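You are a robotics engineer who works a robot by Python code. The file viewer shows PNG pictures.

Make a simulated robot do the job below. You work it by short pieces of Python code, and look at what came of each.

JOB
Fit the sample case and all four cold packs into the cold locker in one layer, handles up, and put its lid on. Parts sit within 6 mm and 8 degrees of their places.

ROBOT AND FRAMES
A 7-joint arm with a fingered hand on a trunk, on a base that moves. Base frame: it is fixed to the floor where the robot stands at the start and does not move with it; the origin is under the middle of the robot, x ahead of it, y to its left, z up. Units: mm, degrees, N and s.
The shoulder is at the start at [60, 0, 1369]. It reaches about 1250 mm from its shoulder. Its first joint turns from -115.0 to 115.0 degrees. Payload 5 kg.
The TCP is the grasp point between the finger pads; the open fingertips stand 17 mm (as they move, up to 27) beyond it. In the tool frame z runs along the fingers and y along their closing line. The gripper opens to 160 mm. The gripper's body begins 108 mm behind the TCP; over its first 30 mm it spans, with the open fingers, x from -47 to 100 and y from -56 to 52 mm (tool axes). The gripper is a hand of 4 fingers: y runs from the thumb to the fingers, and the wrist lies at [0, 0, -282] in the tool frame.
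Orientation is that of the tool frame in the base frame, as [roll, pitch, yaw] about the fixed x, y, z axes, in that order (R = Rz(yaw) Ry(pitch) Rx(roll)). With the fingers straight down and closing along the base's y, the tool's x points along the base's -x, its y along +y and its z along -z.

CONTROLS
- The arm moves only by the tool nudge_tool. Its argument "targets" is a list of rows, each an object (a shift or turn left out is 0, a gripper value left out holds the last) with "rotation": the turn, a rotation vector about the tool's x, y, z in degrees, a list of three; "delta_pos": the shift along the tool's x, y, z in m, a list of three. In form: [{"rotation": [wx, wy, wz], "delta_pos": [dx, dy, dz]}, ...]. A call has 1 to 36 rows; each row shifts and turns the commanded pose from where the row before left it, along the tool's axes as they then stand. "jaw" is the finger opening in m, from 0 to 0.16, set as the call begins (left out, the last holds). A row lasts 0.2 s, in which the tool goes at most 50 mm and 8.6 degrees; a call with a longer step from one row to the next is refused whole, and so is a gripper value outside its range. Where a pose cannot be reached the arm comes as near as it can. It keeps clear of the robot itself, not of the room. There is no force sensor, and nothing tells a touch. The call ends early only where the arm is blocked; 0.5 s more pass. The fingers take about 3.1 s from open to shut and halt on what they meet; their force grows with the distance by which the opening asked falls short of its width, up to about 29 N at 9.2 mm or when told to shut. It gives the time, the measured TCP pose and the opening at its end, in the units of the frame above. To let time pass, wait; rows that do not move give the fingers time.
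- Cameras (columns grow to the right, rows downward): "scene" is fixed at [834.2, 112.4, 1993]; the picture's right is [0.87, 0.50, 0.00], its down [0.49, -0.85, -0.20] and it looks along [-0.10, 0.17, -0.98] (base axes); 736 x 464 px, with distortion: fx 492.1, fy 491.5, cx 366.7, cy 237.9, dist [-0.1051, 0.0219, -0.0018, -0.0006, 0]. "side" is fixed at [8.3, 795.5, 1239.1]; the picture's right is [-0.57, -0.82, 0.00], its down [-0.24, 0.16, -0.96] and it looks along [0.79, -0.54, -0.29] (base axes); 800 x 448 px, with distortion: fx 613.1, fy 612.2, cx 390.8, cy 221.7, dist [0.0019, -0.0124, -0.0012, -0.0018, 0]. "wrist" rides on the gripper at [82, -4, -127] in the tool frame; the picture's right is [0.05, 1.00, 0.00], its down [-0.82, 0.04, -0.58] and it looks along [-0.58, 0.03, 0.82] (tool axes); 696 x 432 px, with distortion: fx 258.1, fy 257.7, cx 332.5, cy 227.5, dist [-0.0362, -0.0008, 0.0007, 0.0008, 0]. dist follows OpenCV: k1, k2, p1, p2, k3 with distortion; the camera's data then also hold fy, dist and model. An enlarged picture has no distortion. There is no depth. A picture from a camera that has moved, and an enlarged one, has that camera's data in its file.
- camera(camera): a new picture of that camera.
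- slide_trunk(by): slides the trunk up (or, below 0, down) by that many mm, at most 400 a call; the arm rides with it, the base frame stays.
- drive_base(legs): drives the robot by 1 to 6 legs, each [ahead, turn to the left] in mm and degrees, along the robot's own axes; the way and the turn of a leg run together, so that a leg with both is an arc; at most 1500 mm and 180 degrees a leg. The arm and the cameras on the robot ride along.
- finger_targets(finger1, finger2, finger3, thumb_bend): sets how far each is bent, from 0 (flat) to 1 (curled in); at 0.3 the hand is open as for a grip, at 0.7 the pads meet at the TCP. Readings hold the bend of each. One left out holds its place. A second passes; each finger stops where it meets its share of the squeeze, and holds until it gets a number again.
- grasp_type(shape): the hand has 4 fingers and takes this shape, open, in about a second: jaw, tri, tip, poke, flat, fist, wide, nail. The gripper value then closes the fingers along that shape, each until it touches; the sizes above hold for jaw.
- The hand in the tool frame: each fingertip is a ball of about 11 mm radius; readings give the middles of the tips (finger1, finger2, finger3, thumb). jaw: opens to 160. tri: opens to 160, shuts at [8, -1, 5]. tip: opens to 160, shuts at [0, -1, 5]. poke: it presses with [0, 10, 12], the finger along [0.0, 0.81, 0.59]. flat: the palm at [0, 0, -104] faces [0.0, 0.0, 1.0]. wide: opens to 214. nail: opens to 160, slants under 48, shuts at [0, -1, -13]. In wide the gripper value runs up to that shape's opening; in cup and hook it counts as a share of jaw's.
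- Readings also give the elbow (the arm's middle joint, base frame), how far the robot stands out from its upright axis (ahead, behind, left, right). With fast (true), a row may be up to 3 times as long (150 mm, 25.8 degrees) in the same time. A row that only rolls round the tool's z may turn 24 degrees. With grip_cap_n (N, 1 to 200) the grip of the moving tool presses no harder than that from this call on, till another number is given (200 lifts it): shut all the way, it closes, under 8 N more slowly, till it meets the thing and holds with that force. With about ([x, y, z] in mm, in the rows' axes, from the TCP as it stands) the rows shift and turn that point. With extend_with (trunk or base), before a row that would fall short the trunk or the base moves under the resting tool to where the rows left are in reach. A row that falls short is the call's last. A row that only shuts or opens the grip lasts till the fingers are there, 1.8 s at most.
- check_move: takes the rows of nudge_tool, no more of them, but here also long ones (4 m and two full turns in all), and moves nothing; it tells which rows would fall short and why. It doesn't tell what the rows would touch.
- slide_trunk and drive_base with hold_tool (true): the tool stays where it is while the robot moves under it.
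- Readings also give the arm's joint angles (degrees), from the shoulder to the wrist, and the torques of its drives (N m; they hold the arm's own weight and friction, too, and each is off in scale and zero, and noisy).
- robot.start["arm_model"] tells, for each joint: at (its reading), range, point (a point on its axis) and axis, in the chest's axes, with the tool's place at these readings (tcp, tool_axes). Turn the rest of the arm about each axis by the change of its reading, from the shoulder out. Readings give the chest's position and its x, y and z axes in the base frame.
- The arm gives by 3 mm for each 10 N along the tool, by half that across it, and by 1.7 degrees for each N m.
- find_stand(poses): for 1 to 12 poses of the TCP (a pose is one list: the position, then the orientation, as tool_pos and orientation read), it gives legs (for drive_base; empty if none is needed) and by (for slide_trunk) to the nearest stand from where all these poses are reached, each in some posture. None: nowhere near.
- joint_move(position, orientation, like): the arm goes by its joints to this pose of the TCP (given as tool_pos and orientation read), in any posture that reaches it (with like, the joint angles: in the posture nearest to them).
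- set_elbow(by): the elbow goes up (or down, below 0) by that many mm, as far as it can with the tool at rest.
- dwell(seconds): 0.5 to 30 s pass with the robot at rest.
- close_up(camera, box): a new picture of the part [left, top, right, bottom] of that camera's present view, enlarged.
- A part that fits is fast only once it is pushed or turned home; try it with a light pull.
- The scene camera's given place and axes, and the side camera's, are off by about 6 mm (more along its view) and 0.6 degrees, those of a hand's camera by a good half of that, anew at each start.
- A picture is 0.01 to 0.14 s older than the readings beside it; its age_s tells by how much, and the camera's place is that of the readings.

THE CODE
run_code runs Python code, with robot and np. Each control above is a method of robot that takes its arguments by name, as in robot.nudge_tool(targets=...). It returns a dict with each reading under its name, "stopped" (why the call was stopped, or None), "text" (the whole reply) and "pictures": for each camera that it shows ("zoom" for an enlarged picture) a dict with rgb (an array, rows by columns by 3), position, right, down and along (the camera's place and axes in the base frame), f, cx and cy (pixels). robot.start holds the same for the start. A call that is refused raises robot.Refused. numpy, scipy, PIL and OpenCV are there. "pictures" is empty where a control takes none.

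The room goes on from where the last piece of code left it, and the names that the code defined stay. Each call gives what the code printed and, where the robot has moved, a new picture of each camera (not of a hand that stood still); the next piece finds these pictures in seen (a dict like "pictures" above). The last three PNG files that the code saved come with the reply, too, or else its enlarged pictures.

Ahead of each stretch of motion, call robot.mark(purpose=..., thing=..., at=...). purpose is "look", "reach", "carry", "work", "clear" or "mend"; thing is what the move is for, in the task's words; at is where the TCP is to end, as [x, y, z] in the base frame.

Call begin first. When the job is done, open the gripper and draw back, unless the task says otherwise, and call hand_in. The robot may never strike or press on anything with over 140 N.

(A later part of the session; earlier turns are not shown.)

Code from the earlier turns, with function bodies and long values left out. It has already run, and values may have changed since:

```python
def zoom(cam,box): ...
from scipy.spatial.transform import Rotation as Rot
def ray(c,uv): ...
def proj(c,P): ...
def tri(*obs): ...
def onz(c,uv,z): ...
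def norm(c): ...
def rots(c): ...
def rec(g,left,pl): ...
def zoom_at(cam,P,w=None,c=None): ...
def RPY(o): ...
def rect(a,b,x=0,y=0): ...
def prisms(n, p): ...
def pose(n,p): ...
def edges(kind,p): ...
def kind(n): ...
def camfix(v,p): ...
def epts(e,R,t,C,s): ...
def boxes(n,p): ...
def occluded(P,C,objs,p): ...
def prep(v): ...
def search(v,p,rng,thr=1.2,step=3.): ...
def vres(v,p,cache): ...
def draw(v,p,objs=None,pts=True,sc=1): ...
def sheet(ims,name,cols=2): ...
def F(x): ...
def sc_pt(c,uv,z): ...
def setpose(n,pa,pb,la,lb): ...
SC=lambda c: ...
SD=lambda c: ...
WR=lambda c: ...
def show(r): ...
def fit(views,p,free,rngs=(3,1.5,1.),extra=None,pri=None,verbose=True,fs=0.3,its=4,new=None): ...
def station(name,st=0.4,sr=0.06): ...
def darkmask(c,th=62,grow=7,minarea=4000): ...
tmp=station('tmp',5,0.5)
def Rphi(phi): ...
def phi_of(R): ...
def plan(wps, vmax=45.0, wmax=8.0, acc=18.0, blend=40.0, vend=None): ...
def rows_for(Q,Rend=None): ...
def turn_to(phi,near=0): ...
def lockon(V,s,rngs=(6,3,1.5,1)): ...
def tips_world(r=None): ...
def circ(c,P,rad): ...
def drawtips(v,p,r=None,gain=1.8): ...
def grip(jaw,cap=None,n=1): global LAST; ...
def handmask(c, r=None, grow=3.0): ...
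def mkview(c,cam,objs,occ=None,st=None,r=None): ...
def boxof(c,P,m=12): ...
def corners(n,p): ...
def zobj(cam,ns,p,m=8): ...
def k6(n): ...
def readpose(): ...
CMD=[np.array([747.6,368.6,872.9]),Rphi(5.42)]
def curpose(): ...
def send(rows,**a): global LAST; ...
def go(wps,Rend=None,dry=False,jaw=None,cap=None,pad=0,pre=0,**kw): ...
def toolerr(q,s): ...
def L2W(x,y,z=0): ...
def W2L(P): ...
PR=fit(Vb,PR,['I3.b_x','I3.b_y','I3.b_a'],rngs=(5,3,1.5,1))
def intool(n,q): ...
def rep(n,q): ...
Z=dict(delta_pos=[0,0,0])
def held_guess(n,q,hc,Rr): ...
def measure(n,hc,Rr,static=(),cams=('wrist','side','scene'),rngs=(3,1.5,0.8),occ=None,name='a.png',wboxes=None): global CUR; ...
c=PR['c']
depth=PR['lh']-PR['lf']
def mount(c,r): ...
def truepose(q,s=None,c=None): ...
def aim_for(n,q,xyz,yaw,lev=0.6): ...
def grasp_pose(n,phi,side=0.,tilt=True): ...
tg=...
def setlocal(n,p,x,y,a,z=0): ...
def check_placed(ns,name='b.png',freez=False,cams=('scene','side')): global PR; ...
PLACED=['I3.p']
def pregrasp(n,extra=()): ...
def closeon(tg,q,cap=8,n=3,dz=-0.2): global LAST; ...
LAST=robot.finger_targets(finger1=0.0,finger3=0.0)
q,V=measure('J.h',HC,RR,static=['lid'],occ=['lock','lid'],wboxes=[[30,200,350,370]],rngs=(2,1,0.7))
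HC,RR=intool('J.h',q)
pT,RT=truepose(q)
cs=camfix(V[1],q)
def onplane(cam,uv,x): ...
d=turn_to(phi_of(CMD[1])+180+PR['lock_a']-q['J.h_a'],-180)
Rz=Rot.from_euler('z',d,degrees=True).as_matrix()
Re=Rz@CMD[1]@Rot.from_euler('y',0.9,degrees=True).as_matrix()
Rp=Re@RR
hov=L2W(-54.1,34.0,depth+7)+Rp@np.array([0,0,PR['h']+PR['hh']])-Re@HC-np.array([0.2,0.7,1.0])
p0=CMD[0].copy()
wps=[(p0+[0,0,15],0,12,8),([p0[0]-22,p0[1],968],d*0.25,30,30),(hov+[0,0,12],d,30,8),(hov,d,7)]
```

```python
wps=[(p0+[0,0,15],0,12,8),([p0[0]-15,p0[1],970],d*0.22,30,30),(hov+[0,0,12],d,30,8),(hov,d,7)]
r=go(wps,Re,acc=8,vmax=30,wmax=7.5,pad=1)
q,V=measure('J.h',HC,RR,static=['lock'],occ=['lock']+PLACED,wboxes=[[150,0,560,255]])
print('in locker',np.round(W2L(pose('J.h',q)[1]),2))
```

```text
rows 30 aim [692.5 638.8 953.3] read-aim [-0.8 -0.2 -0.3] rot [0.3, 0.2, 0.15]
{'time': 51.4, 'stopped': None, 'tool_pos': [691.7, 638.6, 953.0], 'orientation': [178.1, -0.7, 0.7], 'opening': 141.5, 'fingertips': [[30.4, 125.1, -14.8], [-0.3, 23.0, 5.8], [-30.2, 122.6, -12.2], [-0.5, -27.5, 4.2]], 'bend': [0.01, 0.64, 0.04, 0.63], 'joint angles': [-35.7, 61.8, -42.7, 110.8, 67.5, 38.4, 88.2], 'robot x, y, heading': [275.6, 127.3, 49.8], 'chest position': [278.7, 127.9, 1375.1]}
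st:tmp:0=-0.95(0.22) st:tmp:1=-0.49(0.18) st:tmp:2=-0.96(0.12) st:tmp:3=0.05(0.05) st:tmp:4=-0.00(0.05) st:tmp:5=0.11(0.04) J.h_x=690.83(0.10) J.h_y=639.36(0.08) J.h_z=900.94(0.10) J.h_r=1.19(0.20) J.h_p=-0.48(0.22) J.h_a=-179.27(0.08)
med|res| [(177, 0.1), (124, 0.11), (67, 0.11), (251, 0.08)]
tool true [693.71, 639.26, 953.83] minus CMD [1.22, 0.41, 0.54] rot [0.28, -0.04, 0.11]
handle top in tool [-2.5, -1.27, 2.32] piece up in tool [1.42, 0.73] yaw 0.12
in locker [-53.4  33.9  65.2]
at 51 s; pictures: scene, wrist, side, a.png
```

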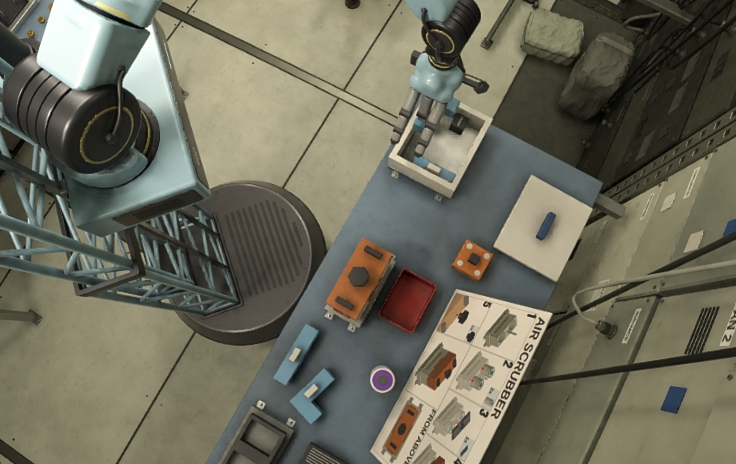

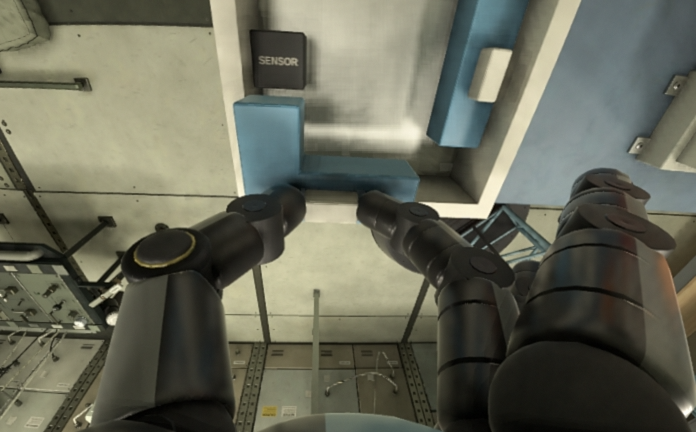

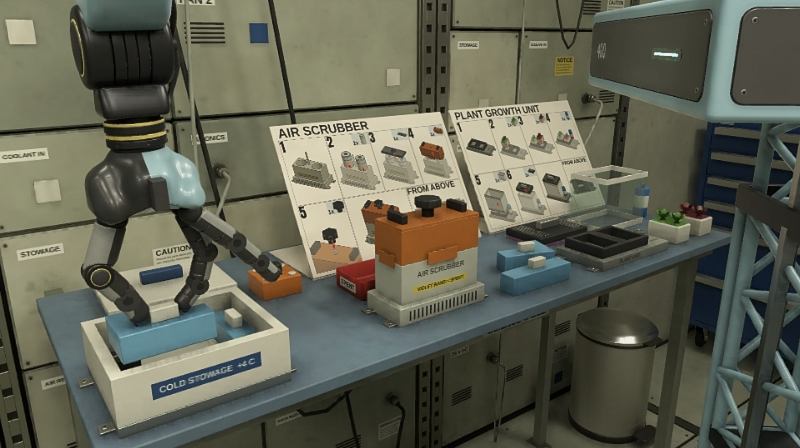

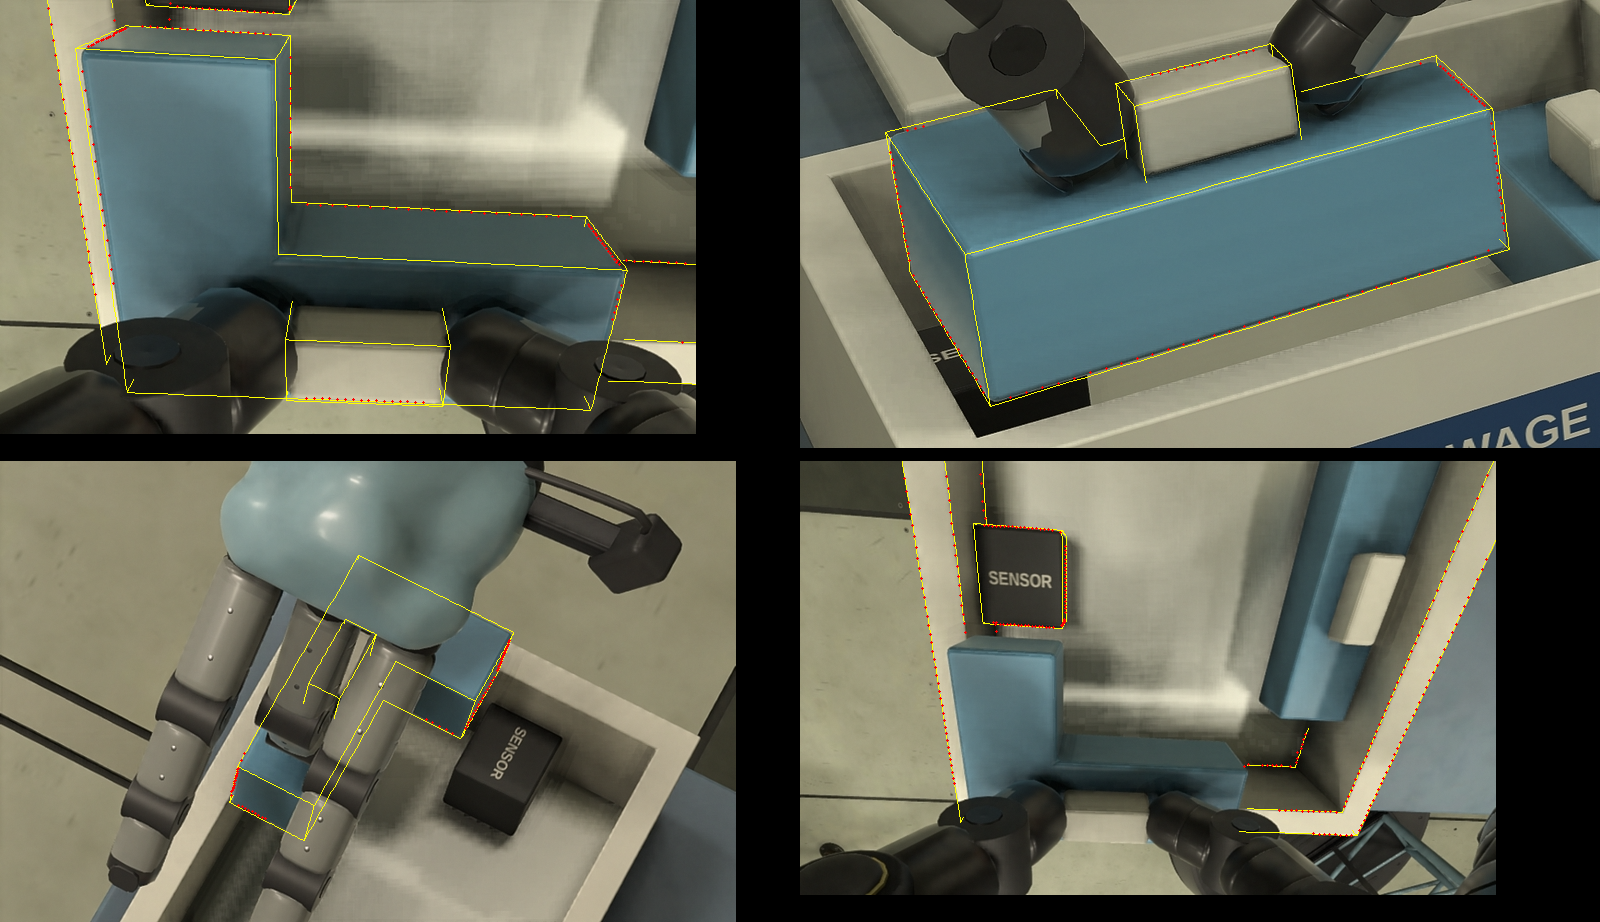

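```python
HC,RR=intool('J.h',q)
LAST=robot.finger_targets(finger1=0.0,finger3=0.0);show(LAST)
def aim2(n,q,xyz,yaw,rp=(0,0)):
    Ro,t=pose(n,q);dR=RPY([rp[0],rp[1],PR['lock_a']+yaw])@Ro.T
    m=np.array([0,0,q['h']/2]);cen=t+Ro@m
    return L2W(*xyz)+m+dR@(CMD[0]-cen),dR@CMD[1],np.degrees(Rot.from_matrix(dR).as_rotvec())
rp=(1.3,-0.15)
pe,Re,w=aim2('J.h',q,(-54.7,36.6,0.5),180,rp);print(pe,w)
pa,_,_=aim2('J.h',q,(-54.15,34.0,60),180,rp)
pm,_,_=aim2('J.h',q,(-54.15,34.3,14),180,rp)
Q=plan([(pa,w[2],4,1),(pm,w[2],9,4),(pe+[0,0,2.0],w[2],5,1.5),(pe,w[2],3)],acc=6,vmax=12);print(Q)
def rows_for(Q,Rend=None,frac=0.7):
    p0,R0=curpose();Rs=[Rot.from_euler('z',q[3],degrees=True).as_matrix()@R0 for q in Q]
    if Rend is not None:
        cv=Rot.from_matrix(Rs[-1].T@Rend).as_rotvec();n=len(Q)-1
        Rs=[R@Rot.from_rotvec(cv*min(1,i/max(1,frac*n))).as_matrix() for i,R in enumerate(Rs)]
    return [dict(rotation=np.degrees(Rot.from_matrix(Rs[i].T@Rs[i+1]).as_rotvec()).tolist(),delta_pos=(Rs[i].T@(Q[i+1,:3]-Q[i,:3])/1000).tolist()) for i in range(len(Q)-1)]
r=send(rows_for(Q,Re,0.15)+[Z]);show(r)
q,V=measure('J.h',HC,RR,static=['lock'],occ=['lock']+PLACED,wboxes=[[130,0,600,290]],rngs=(2,1.2,0.8))
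print('in locker',np.round(W2L(pose('J.h',q)[1]),2))
```

```text
{'time': 52.2, 'stopped': None, 'tool_pos': [691.2, 638.9, 953.0], 'orientation': [178.1, -0.7, 0.8], 'opening': 143.6, 'fingertips': [[30.0, 127.4, -17.3], [-0.3, 23.0, 5.8], [-29.9, 126.6, -17.0], [-0.5, -27.5, 4.2]], 'bend': [0.0, 0.64, 0.0, 0.63], 'joint angles': [-35.7, 61.8, -42.7, 110.8, 67.4, 38.4, 88.2], 'robot x, y, heading': [275.6, 127.3, 49.8], 'chest position': [278.3, 128.2, 1375.1]}
[690.8 641.3 888.6] [-0.1 -0.3 -0.3]
[[692.5 638.8 953.3   0. ]
 [692.  638.8 951.   -0.1]
 [691.4 638.7 946.9  -0.3]
 [691.4 638.8 939.2  -0.3]
 [691.4 638.8 931.   -0.3]
 [691.4 638.9 922.8  -0.3]
 [691.4 638.9 914.5  -0.3]
 [691.4 639.  906.3  -0.3]
 [691.3 639.5 899.7  -0.3]
 [691.1 640.4 895.1  -0.3]
 [690.9 641.2 890.7  -0.3]
 [690.8 641.3 888.6  -0.3]]
{'time': 54.7, 'stopped': None, 'tool_pos': [690.2, 641.5, 891.1], 'orientation': [177.7, -1.4, 0.2], 'opening': 143.5, 'fingertips': [[30.0, 127.4, -17.3], [-0.3, 23.0, 5.8], [-29.9, 126.6, -17.0], [-0.5, -27.5, 4.2]], 'bend': [0.0, 0.64, 0.0, 0.63], 'joint angles': [-33.6, 67.2, -38.5, 107.9, 71.9, 34.7, 86.6], 'robot x, y, heading': [275.6, 127.3, 49.8], 'chest position': [278.4, 128.2, 1374.5]}
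st:tmp:0=-1.41(0.20) st:tmp:1=-0.91(0.20) st:tmp:2=-0.05(0.13) st:tmp:3=0.04(0.07) st:tmp:4=-0.01(0.06) st:tmp:5=-0.03(0.06) J.h_x=687.68(0.15) J.h_y=641.92(0.20) J.h_z=837.47(0.12) J.h_r=1.31(0.62) J.h_p=-1.87(0.27) J.h_a=-179.38(0.12)
med|res| [(143, 0.15), (13, 0.04), (63, 0.36), (181, 0.18)]
tool true [691.08, 642.4, 889.37] minus CMD [0.24, 1.11, 0.79] rot [-0.01, -0.29, 0.02]
handle top in tool [-1.8, -0.75, 1.36] piece up in tool [3.38, 0.99] yaw 0.47
in locker [-56.5  36.4   1.8]
at 55 s; pictures: scene, wrist, side, a.png
```

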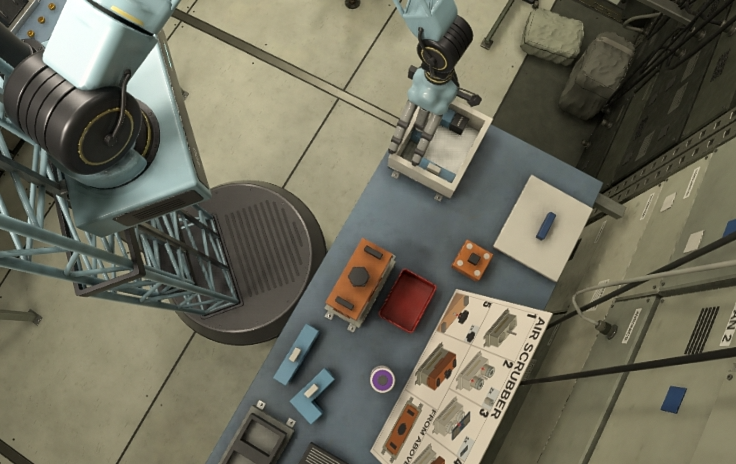

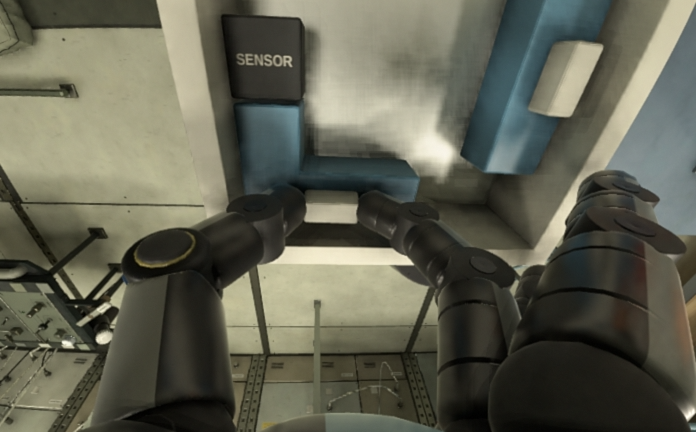

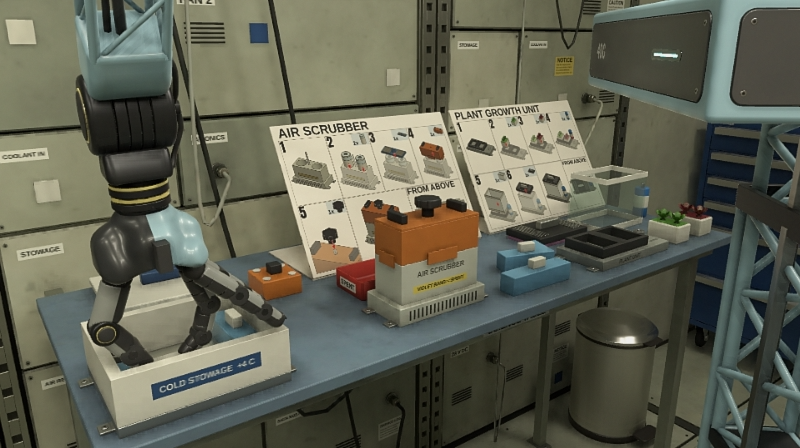

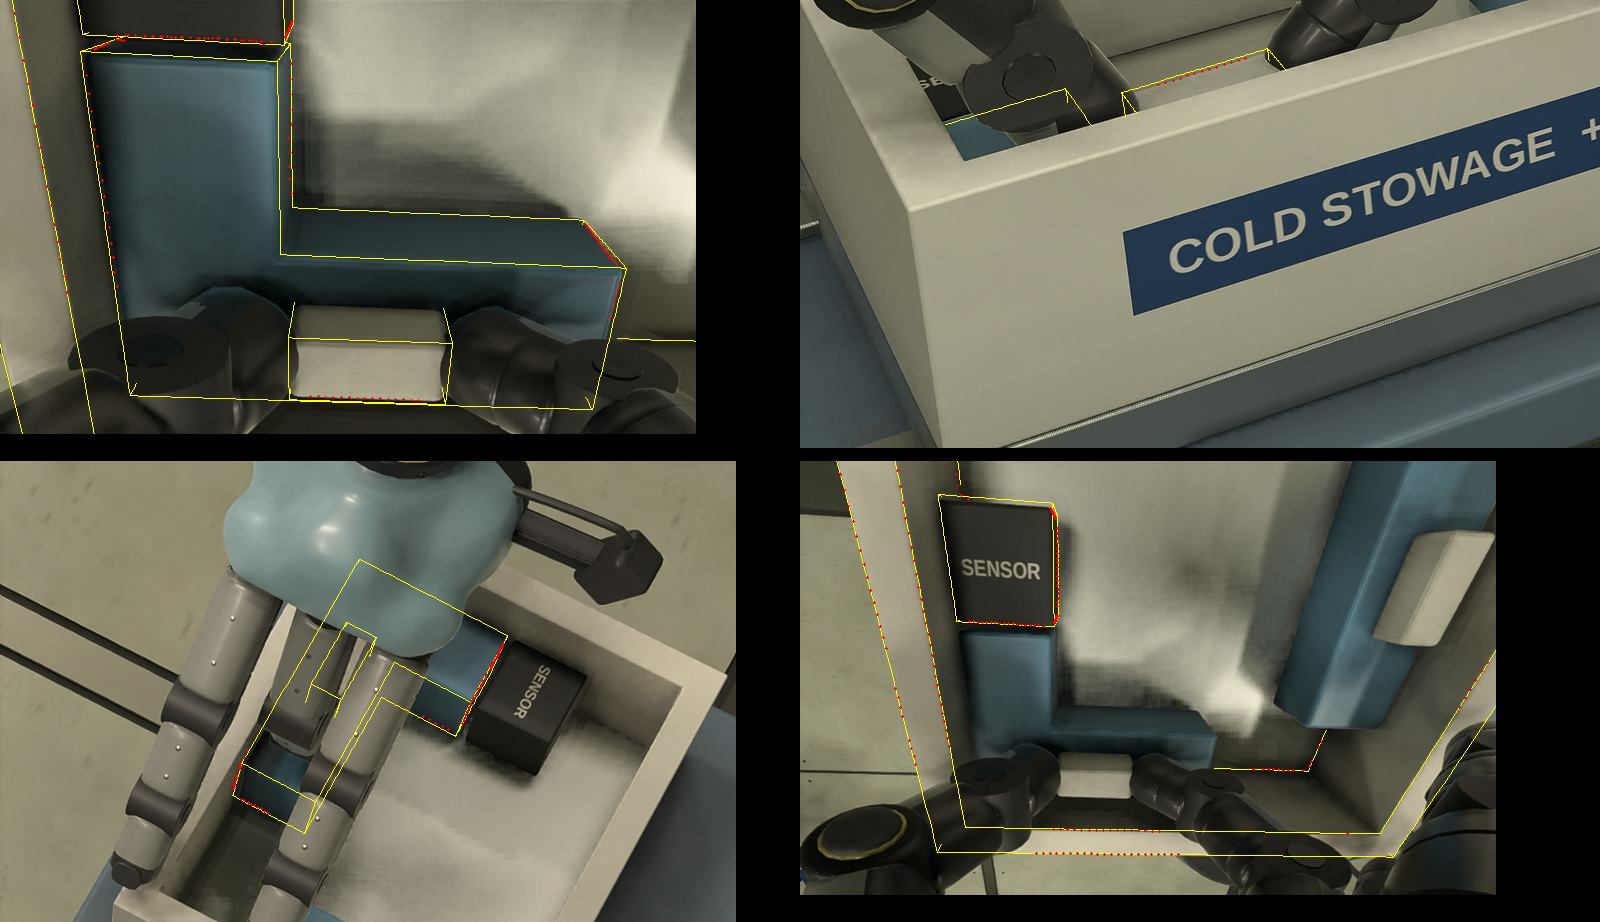

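```python
robot.mark(purpose='clear',thing='L-shaped cold pack',at=(CMD[0]+[0,0,45]).round(1).tolist())
LAST=robot.finger_targets(finger2=0.595,thumb_bend=0.595);show(LAST)
z=zoom('wrist',[220,80,440,240])
```

```text
{'time': 56.0, 'stopped': None, 'tool_pos': [690.1, 641.9, 891.3], 'orientation': [177.8, -1.5, 0.3], 'opening': 147.6, 'fingertips': [[30.0, 124.1, -13.7], [-0.3, 32.2, 7.4], [-29.9, 126.6, -17.0], [0.3, -34.6, 3.9]], 'bend': [0.03, 0.59, 0.0, 0.59], 'joint angles': [-33.6, 67.2, -38.5, 107.9, 72.0, 34.6, 86.6], 'robot x, y, heading': [275.6, 127.3, 49.8], 'chest position': [278.3, 128.2, 1374.5]}
at 56 s; pictures: scene, wrist, side, 157_zoom.png
```

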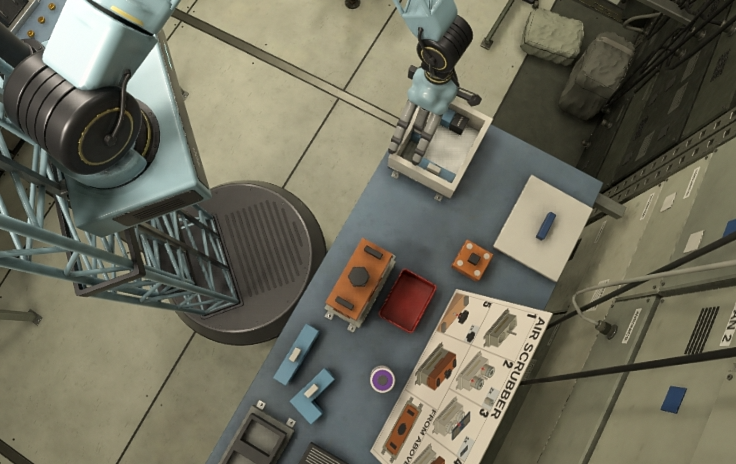

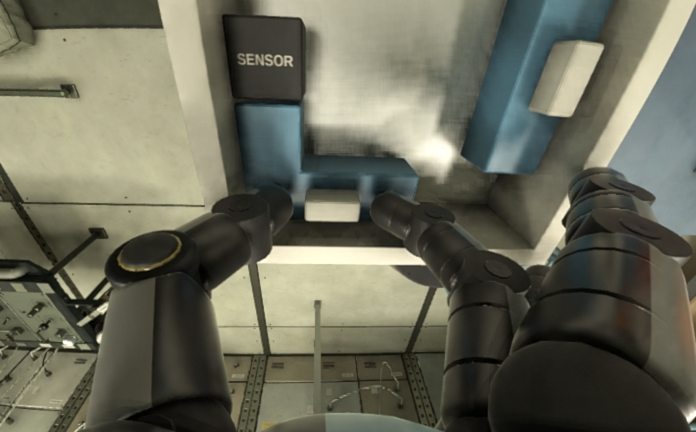

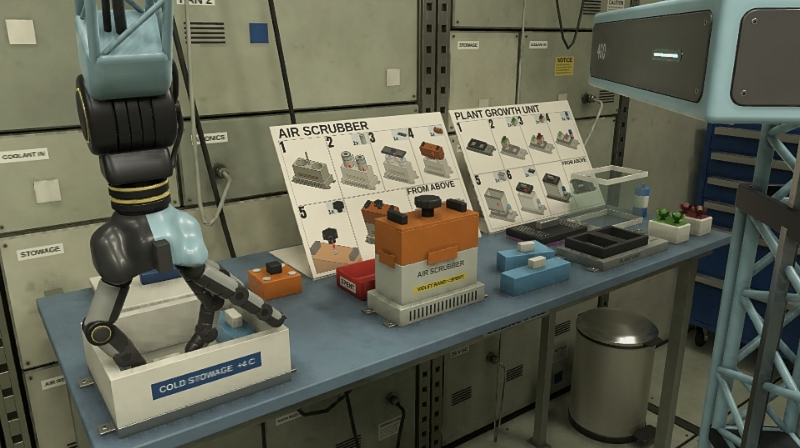

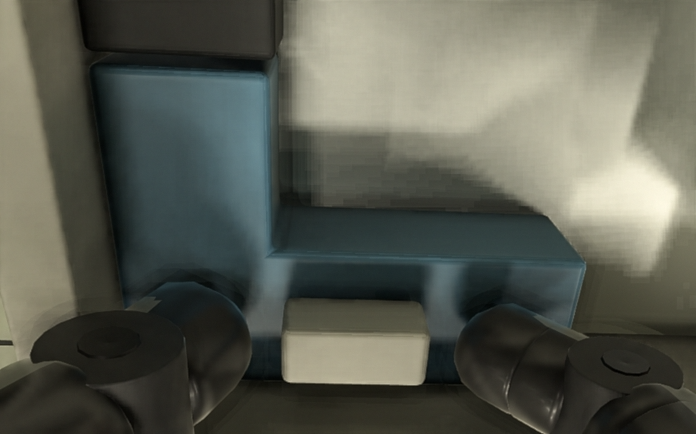

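```python
OFF=np.array([0.3,0.7,0.9])
tg,Rg=grasp_pose('I4',PR['I4_a']-180);print(tg)
t_=tg-OFF+[0,0,1.2];d=turn_to(PR['I4_a']-180,0);p0=CMD[0].copy()
wps=[(p0+[0,0,26],0,14,6),(p0+[0,-12,75],0,35,25),([690,455,1052],d*0.3,48,45),([692,70,1052],d,48,45),([t_[0],t_[1],965],d,40,30),(t_+[0,0,10],d,25,5),(t_,d,7)]
Q=go(wps,Rg,acc=14,vmax=48,dry=True)
```

```text
[699.8  -0.3 873.7]
[[ 690.8  641.3  888.6    0. ]
 [ 690.8  641.3  895.2    0. ]
 [ 690.8  641.3  908.8    0. ]
 [ 690.8  637.8  929.     0. ]
 [ 690.8  625.4  960.1   -0. ]
 [ 690.6  588.2  984.4   -0.1]
 [ 690.4  546.5 1005.6   -0.2]
 [ 690.2  504.9 1026.7   -0.3]
 [ 690.1  461.9 1044.8   -0.3]
 [ 690.2  415.8 1051.9   -0.4]
 [ 690.4  369.1 1052.    -0.5]
 [ 690.7  322.4 1052.    -0.6]
 [ 690.9  275.7 1052.    -0.7]
 [ 691.2  228.9 1052.    -0.8]
 [ 691.4  182.2 1052.    -0.9]
 [ 691.7  135.5 1052.    -1. ]
 [ 692.2   89.7 1048.9   -1.1]
 [ 694.    52.8 1029.    -1.2]
 [ 696.5   27.2  999.5   -1.2]
 [ 698.7    6.1  969.1   -1.2]
 [ 699.5   -0.8  940.8   -1.2]
 [ 699.5   -1.   916.3   -1.2]
 [ 699.5   -1.   892.6   -1.2]
 [ 699.5   -1.   879.1   -1.2]
 [ 699.5   -1.   874.    -1.2]]
every row is in reach
fingertips at the last pose, as now bent (base frame): [[726.0, -124.0, 891.0], [697.0, -33.0, 867.0], [666.0, -126.0, 894.0], [699.0, 34.0, 868.0]]
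at 56 s; pictures: scene, wrist, side
```

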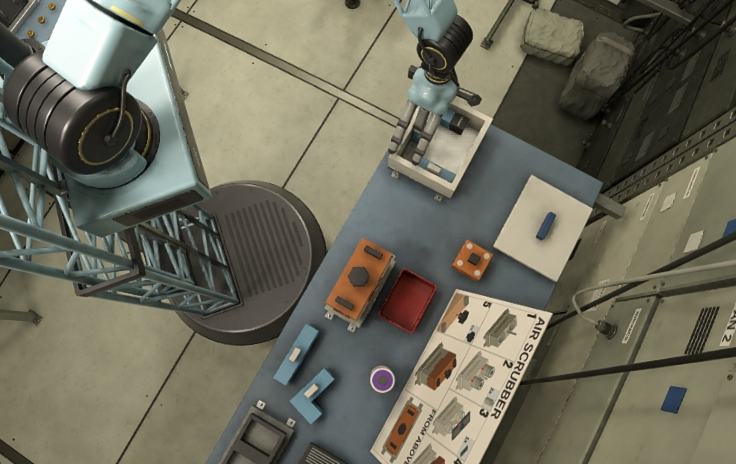

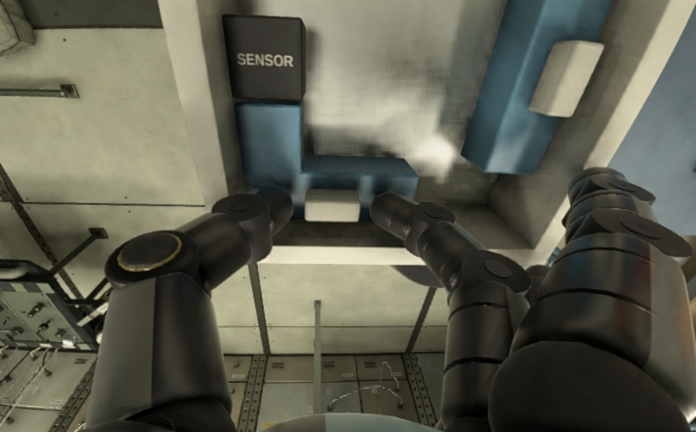

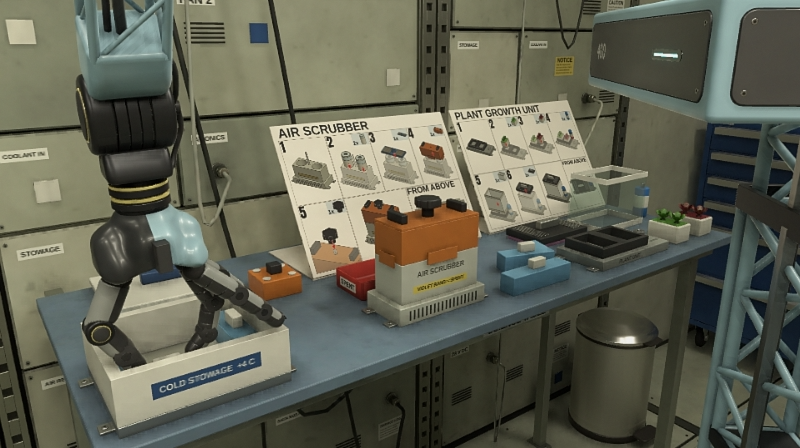

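```python
robot.mark(purpose='reach',thing='long cold pack',at=tg.round(1).tolist())
r=go(wps,Rg,acc=14,vmax=48,pad=1)
CUR={c_:robot.camera(camera=c_)['pictures'][c_] for c_ in ('wrist','scene','side')}
setlocal('J.p',PR,-55,36.7,180);PLACED=['I3.p','J.p']
for n_ in PLACED: PR[n_+'_z']=L2W(0,0,0.2)[2]
q=check_placed(PLACED)
PR.update({k:q[k] for n_ in PLACED for k in (n_+'_x',n_+'_y',n_+'_a')})
q=pregrasp('I4',[([330,0,696,230],['L'])])
print('target',tg)
```

```text
rows 25 aim [699.5  -1.  874. ] read-aim [-1.5  1.6 -0.9] rot [0.2, 0.2, -0.34]
{'time': 61.5, 'stopped': None, 'tool_pos': [698.0, 0.6, 873.1], 'orientation': [178.0, 0.2, -1.3], 'opening': 147.5, 'fingertips': [[29.7, 122.8, -13.9], [-0.3, 32.2, 7.4], [-29.9, 126.6, -17.0], [0.3, -34.6, 3.9]], 'bend': [0.03, 0.59, 0.0, 0.59], 'joint angles': [34.0, 68.9, -39.3, 132.3, 111.6, 37.2, -26.1], 'robot x, y, heading': [275.6, 127.3, 49.8], 'chest position': [278.5, 127.9, 1374.7]}
I3.p_x=764.15(0.18) I3.p_y=533.35(0.06) I3.p_a=0.45(0.11) J.p_x=689.41(0.15) J.p_y=642.91(0.19) J.p_a=180.21(0.26)
med|res| [(1, 1.06), (122, 0.05), (81, 0.05), (41, 0.05)]
I3.p in locker [19.1, -72.71, 0.2] yaw 0.02
J.p in locker [-54.81, 37.41, 0.2] yaw 179.77
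st:tmp:0=0.34(0.20) st:tmp:1=-0.02(0.18) st:tmp:2=0.18(0.11) st:tmp:3=-0.06(0.07) st:tmp:4=-0.05(0.06) st:tmp:5=0.04(0.04)
med|res| [(133, 0.08), (131, 0.1)]
tool true [696.96, -0.71, 874.11] minus CMD [-2.5, 0.26, 0.07] rot [0.18, 0.06, -0.25]
handle top in tool [2.8, -0.86, 1.75] piece up in tool [-0.06, 2.02] yaw 0.25
target [699.8  -0.3 873.7]
at 61 s; pictures: scene, wrist, side, b.png, a.png
```

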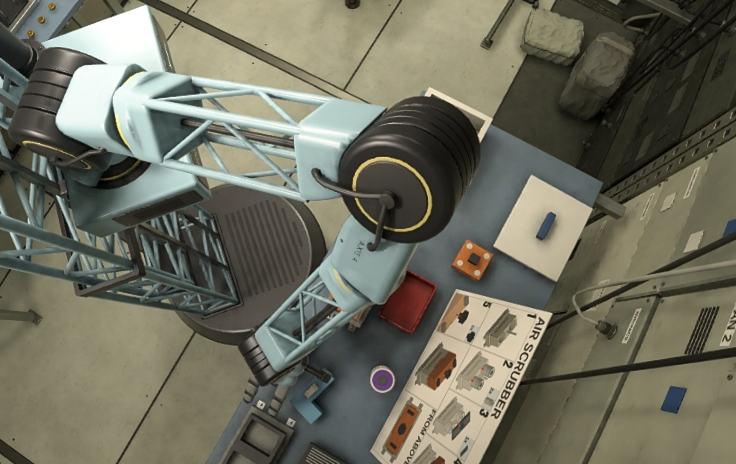

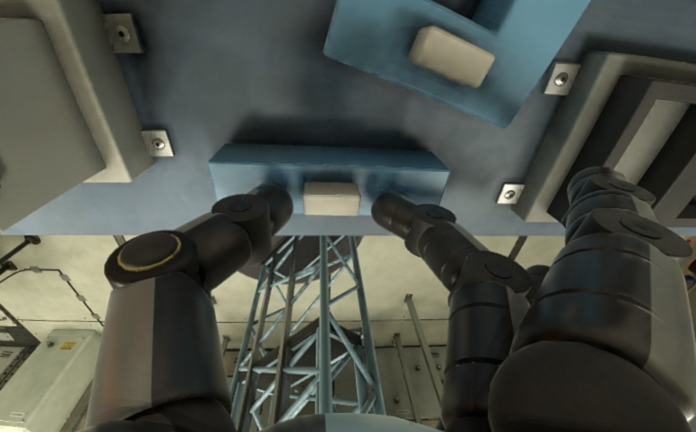

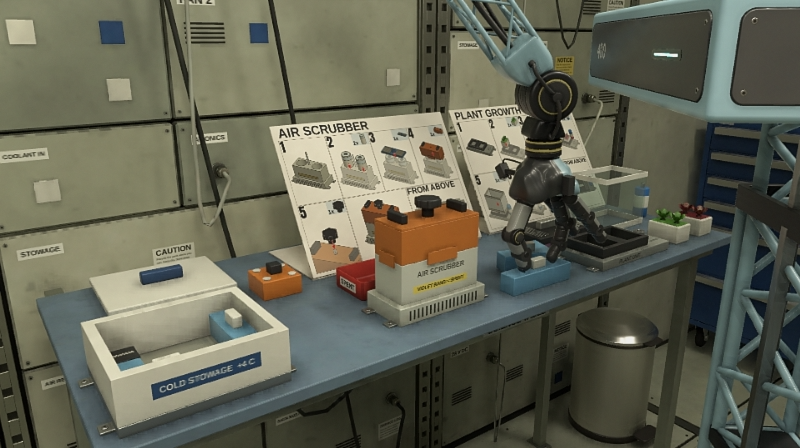

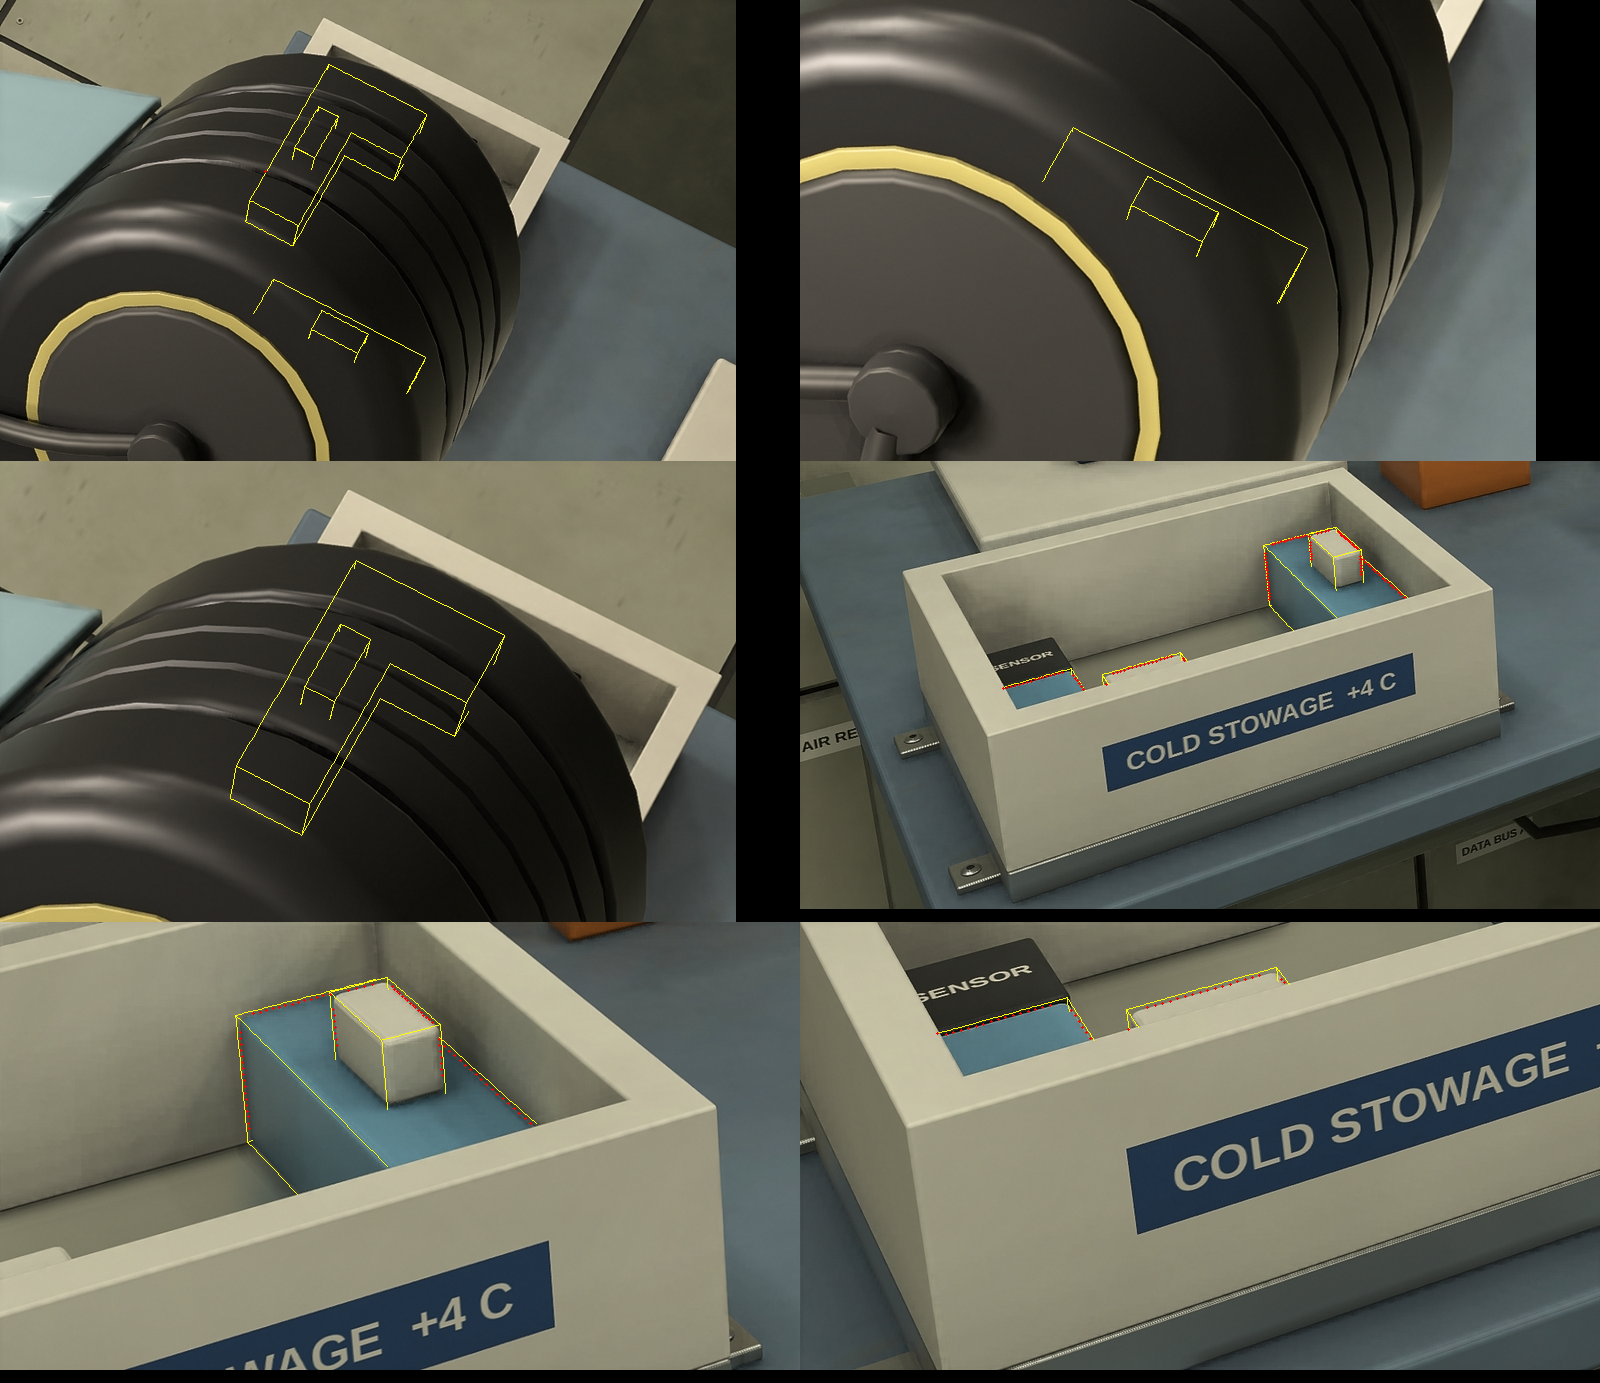

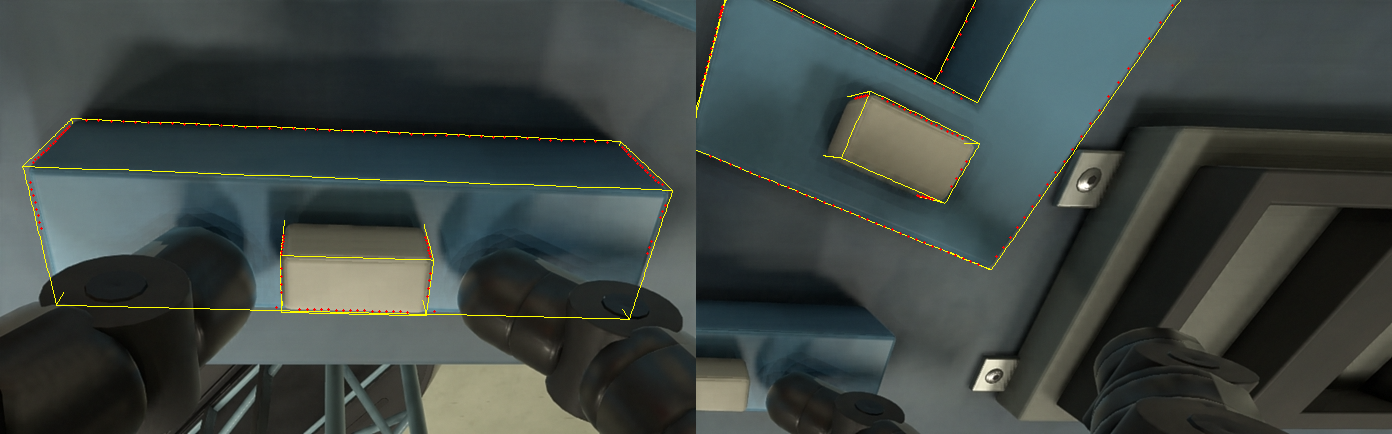

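```python
dv=tg+[0,0,-0.3]-truepose(q)[0];print(dv)
r=send([dict(delta_pos=(CMD[1].T@dv/1000).tolist(),rotation=[0,0,-0.2])]);show(r)
LAST=robot.finger_targets(finger1=0.0,finger2=0.72,finger3=0.0,thumb_bend=0.72);show(LAST)
HC,RR=intool('I4',q);HC=np.array([0,-0.5,1.3])
q,V=measure('I4.h',HC,RR,static=['L'],wboxes=[[330,0,696,230]],cams=('wrist','side'),rngs=(3,1.5,0.7))
```

```text
[ 2.8  0.4 -0.7]
{'time': 62.2, 'stopped': None, 'tool_pos': [700.4, 0.3, 873.5], 'orientation': [178.1, 0.1, -0.7], 'opening': 146.2, 'fingertips': [[29.7, 122.8, -13.9], [-0.3, 32.2, 7.4], [-29.9, 126.6, -17.0], [-0.6, -34.3, 3.8]], 'bend': [0.03, 0.59, 0.0, 0.59], 'joint angles': [34.0, 68.8, -39.3, 132.0, 111.0, 37.2, -26.0], 'robot x, y, heading': [275.6, 127.3, 49.8], 'chest position': [278.5, 127.9, 1374.6]}
{'time': 63.5, 'stopped': None, 'tool_pos': [699.8, -0.4, 874.9], 'orientation': [178.4, 0.2, -0.7], 'opening': 139.4, 'fingertips': [[29.7, 122.8, -13.9], [0.3, 25.1, 7.3], [-29.9, 126.6, -17.0], [-0.4, -27.2, 6.3]], 'bend': [0.03, 0.62, 0.0, 0.65], 'joint angles': [34.2, 68.5, -39.3, 132.0, 110.6, 37.3, -25.8], 'robot x, y, heading': [275.6, 127.3, 49.8], 'chest position': [278.3, 128.0, 1374.8]}
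st:tmp:0=0.21(0.21) st:tmp:1=-0.41(0.19) st:tmp:2=-0.53(0.14) st:tmp:3=-0.02(0.07) st:tmp:4=-0.04(0.06) st:tmp:5=0.06(0.05) I4.h_x=699.80(0.12) I4.h_y=-0.34(0.11) I4.h_z=821.78(0.09) I4.h_r=-0.11(0.25) I4.h_p=-0.04(0.09) I4.h_a=89.02(0.08)
med|res| [(118, 0.08), (133, 0.04), (149, 0.06)]
tool true [700.25, 0.19, 875.57] minus CMD [-2.03, 0.73, 2.19] rot [0.74, -0.04, 0.06]
handle top in tool [-0.54, 0.49, 3.31] piece up in tool [-0.09, 1.5] yaw -0.28
at 63 s; pictures: scene, wrist, side, a.png
```

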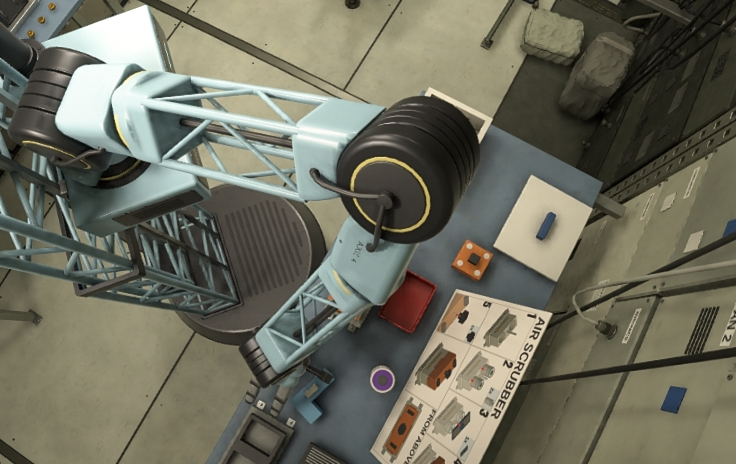

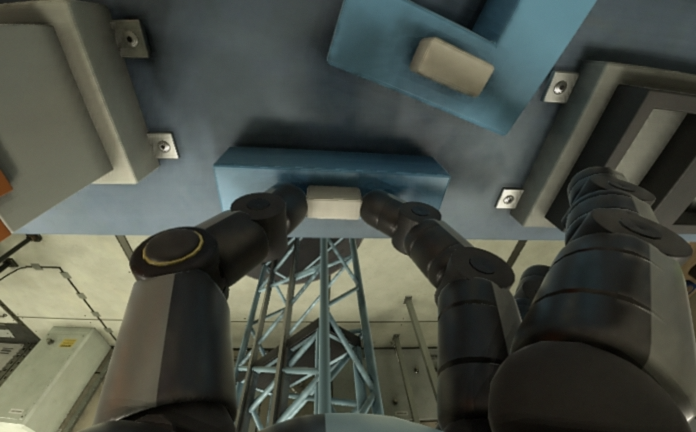

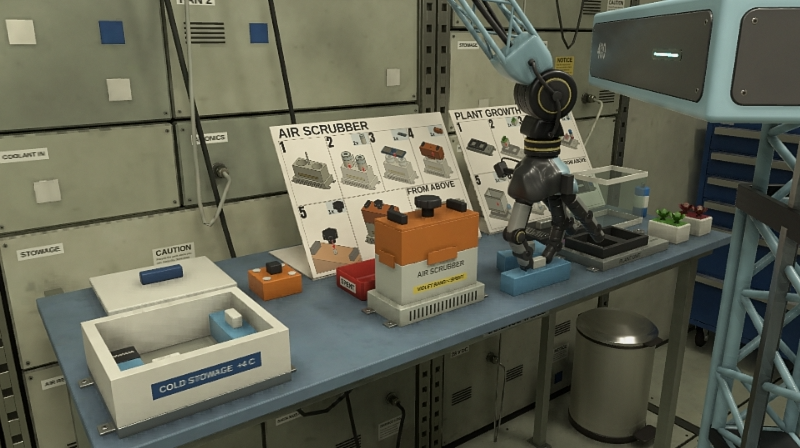

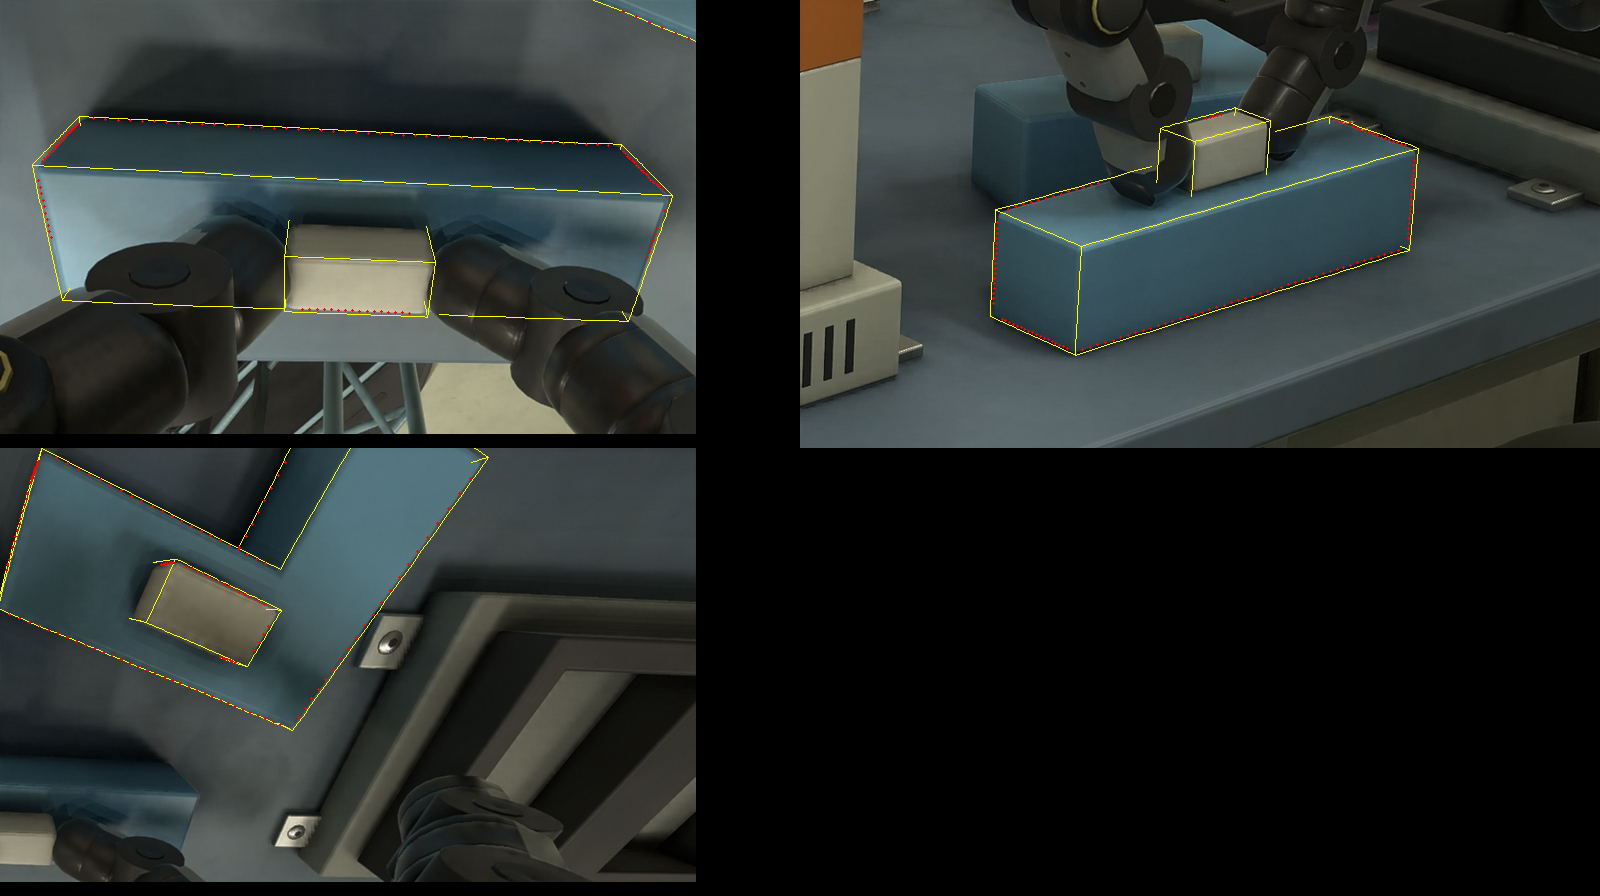

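```python
HC,RR=intool('I4.h',q)
robot.mark(purpose='carry',thing='long cold pack',at=L2W(1.5*c,0.5*c,53).round(1).tolist())
r=go([(CMD[0]+[0,0,12],0,5)],acc=5,pad=1)
q,V=measure('I4.h',HC,RR,static=['L'],wboxes=[[330,0,696,230]],cams=('wrist','side'),rngs=(3,1.5,0.7))
wz=zoom('wrist',[255,165,410,245]);sheet([drawtips(dict(c=wz,cam='wrist',st=tmp),q)],'b.png')
```

```text
rows 5 aim [702.3  -0.5 885.4] read-aim [-1.8 -0.2 -1.5] rot [0.3, 0.09, 0.06]
{'time': 64.8, 'stopped': None, 'tool_pos': [700.5, -0.7, 883.9], 'orientation': [178.1, 0.1, -0.7], 'opening': 140.2, 'fingertips': [[29.7, 122.8, -13.9], [0.3, 25.7, 7.5], [-29.9, 126.6, -17.0], [-0.2, -26.6, 6.8]], 'bend': [0.03, 0.63, 0.0, 0.66], 'joint angles': [33.8, 67.4, -39.8, 132.5, 109.6, 36.7, -25.2], 'robot x, y, heading': [275.6, 127.3, 49.8], 'chest position': [278.4, 127.9, 1374.7]}
st:tmp:0=0.26(0.21) st:tmp:1=-0.57(0.19) st:tmp:2=-0.19(0.15) st:tmp:3=-0.03(0.07) st:tmp:4=-0.06(0.06) st:tmp:5=0.03(0.05) I4.h_x=700.09(0.12) I4.h_y=-1.98(0.11) I4.h_z=829.54(0.09) I4.h_r=0.25(0.26) I4.h_p=1.78(0.09) I4.h_a=88.95(0.09)
med|res| [(120, 0.07), (133, 0.07), (151, 0.09)]
tool true [700.87, -0.31, 884.7] minus CMD [-1.4, 0.23, -0.67] rot [0.2, 0.06, 0.01]
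handle top in tool [-0.53, -0.05, 4.69] piece up in tool [0.19, 0.21] yaw -0.31
at 65 s; pictures: scene, wrist, side, a.png, b.png
```

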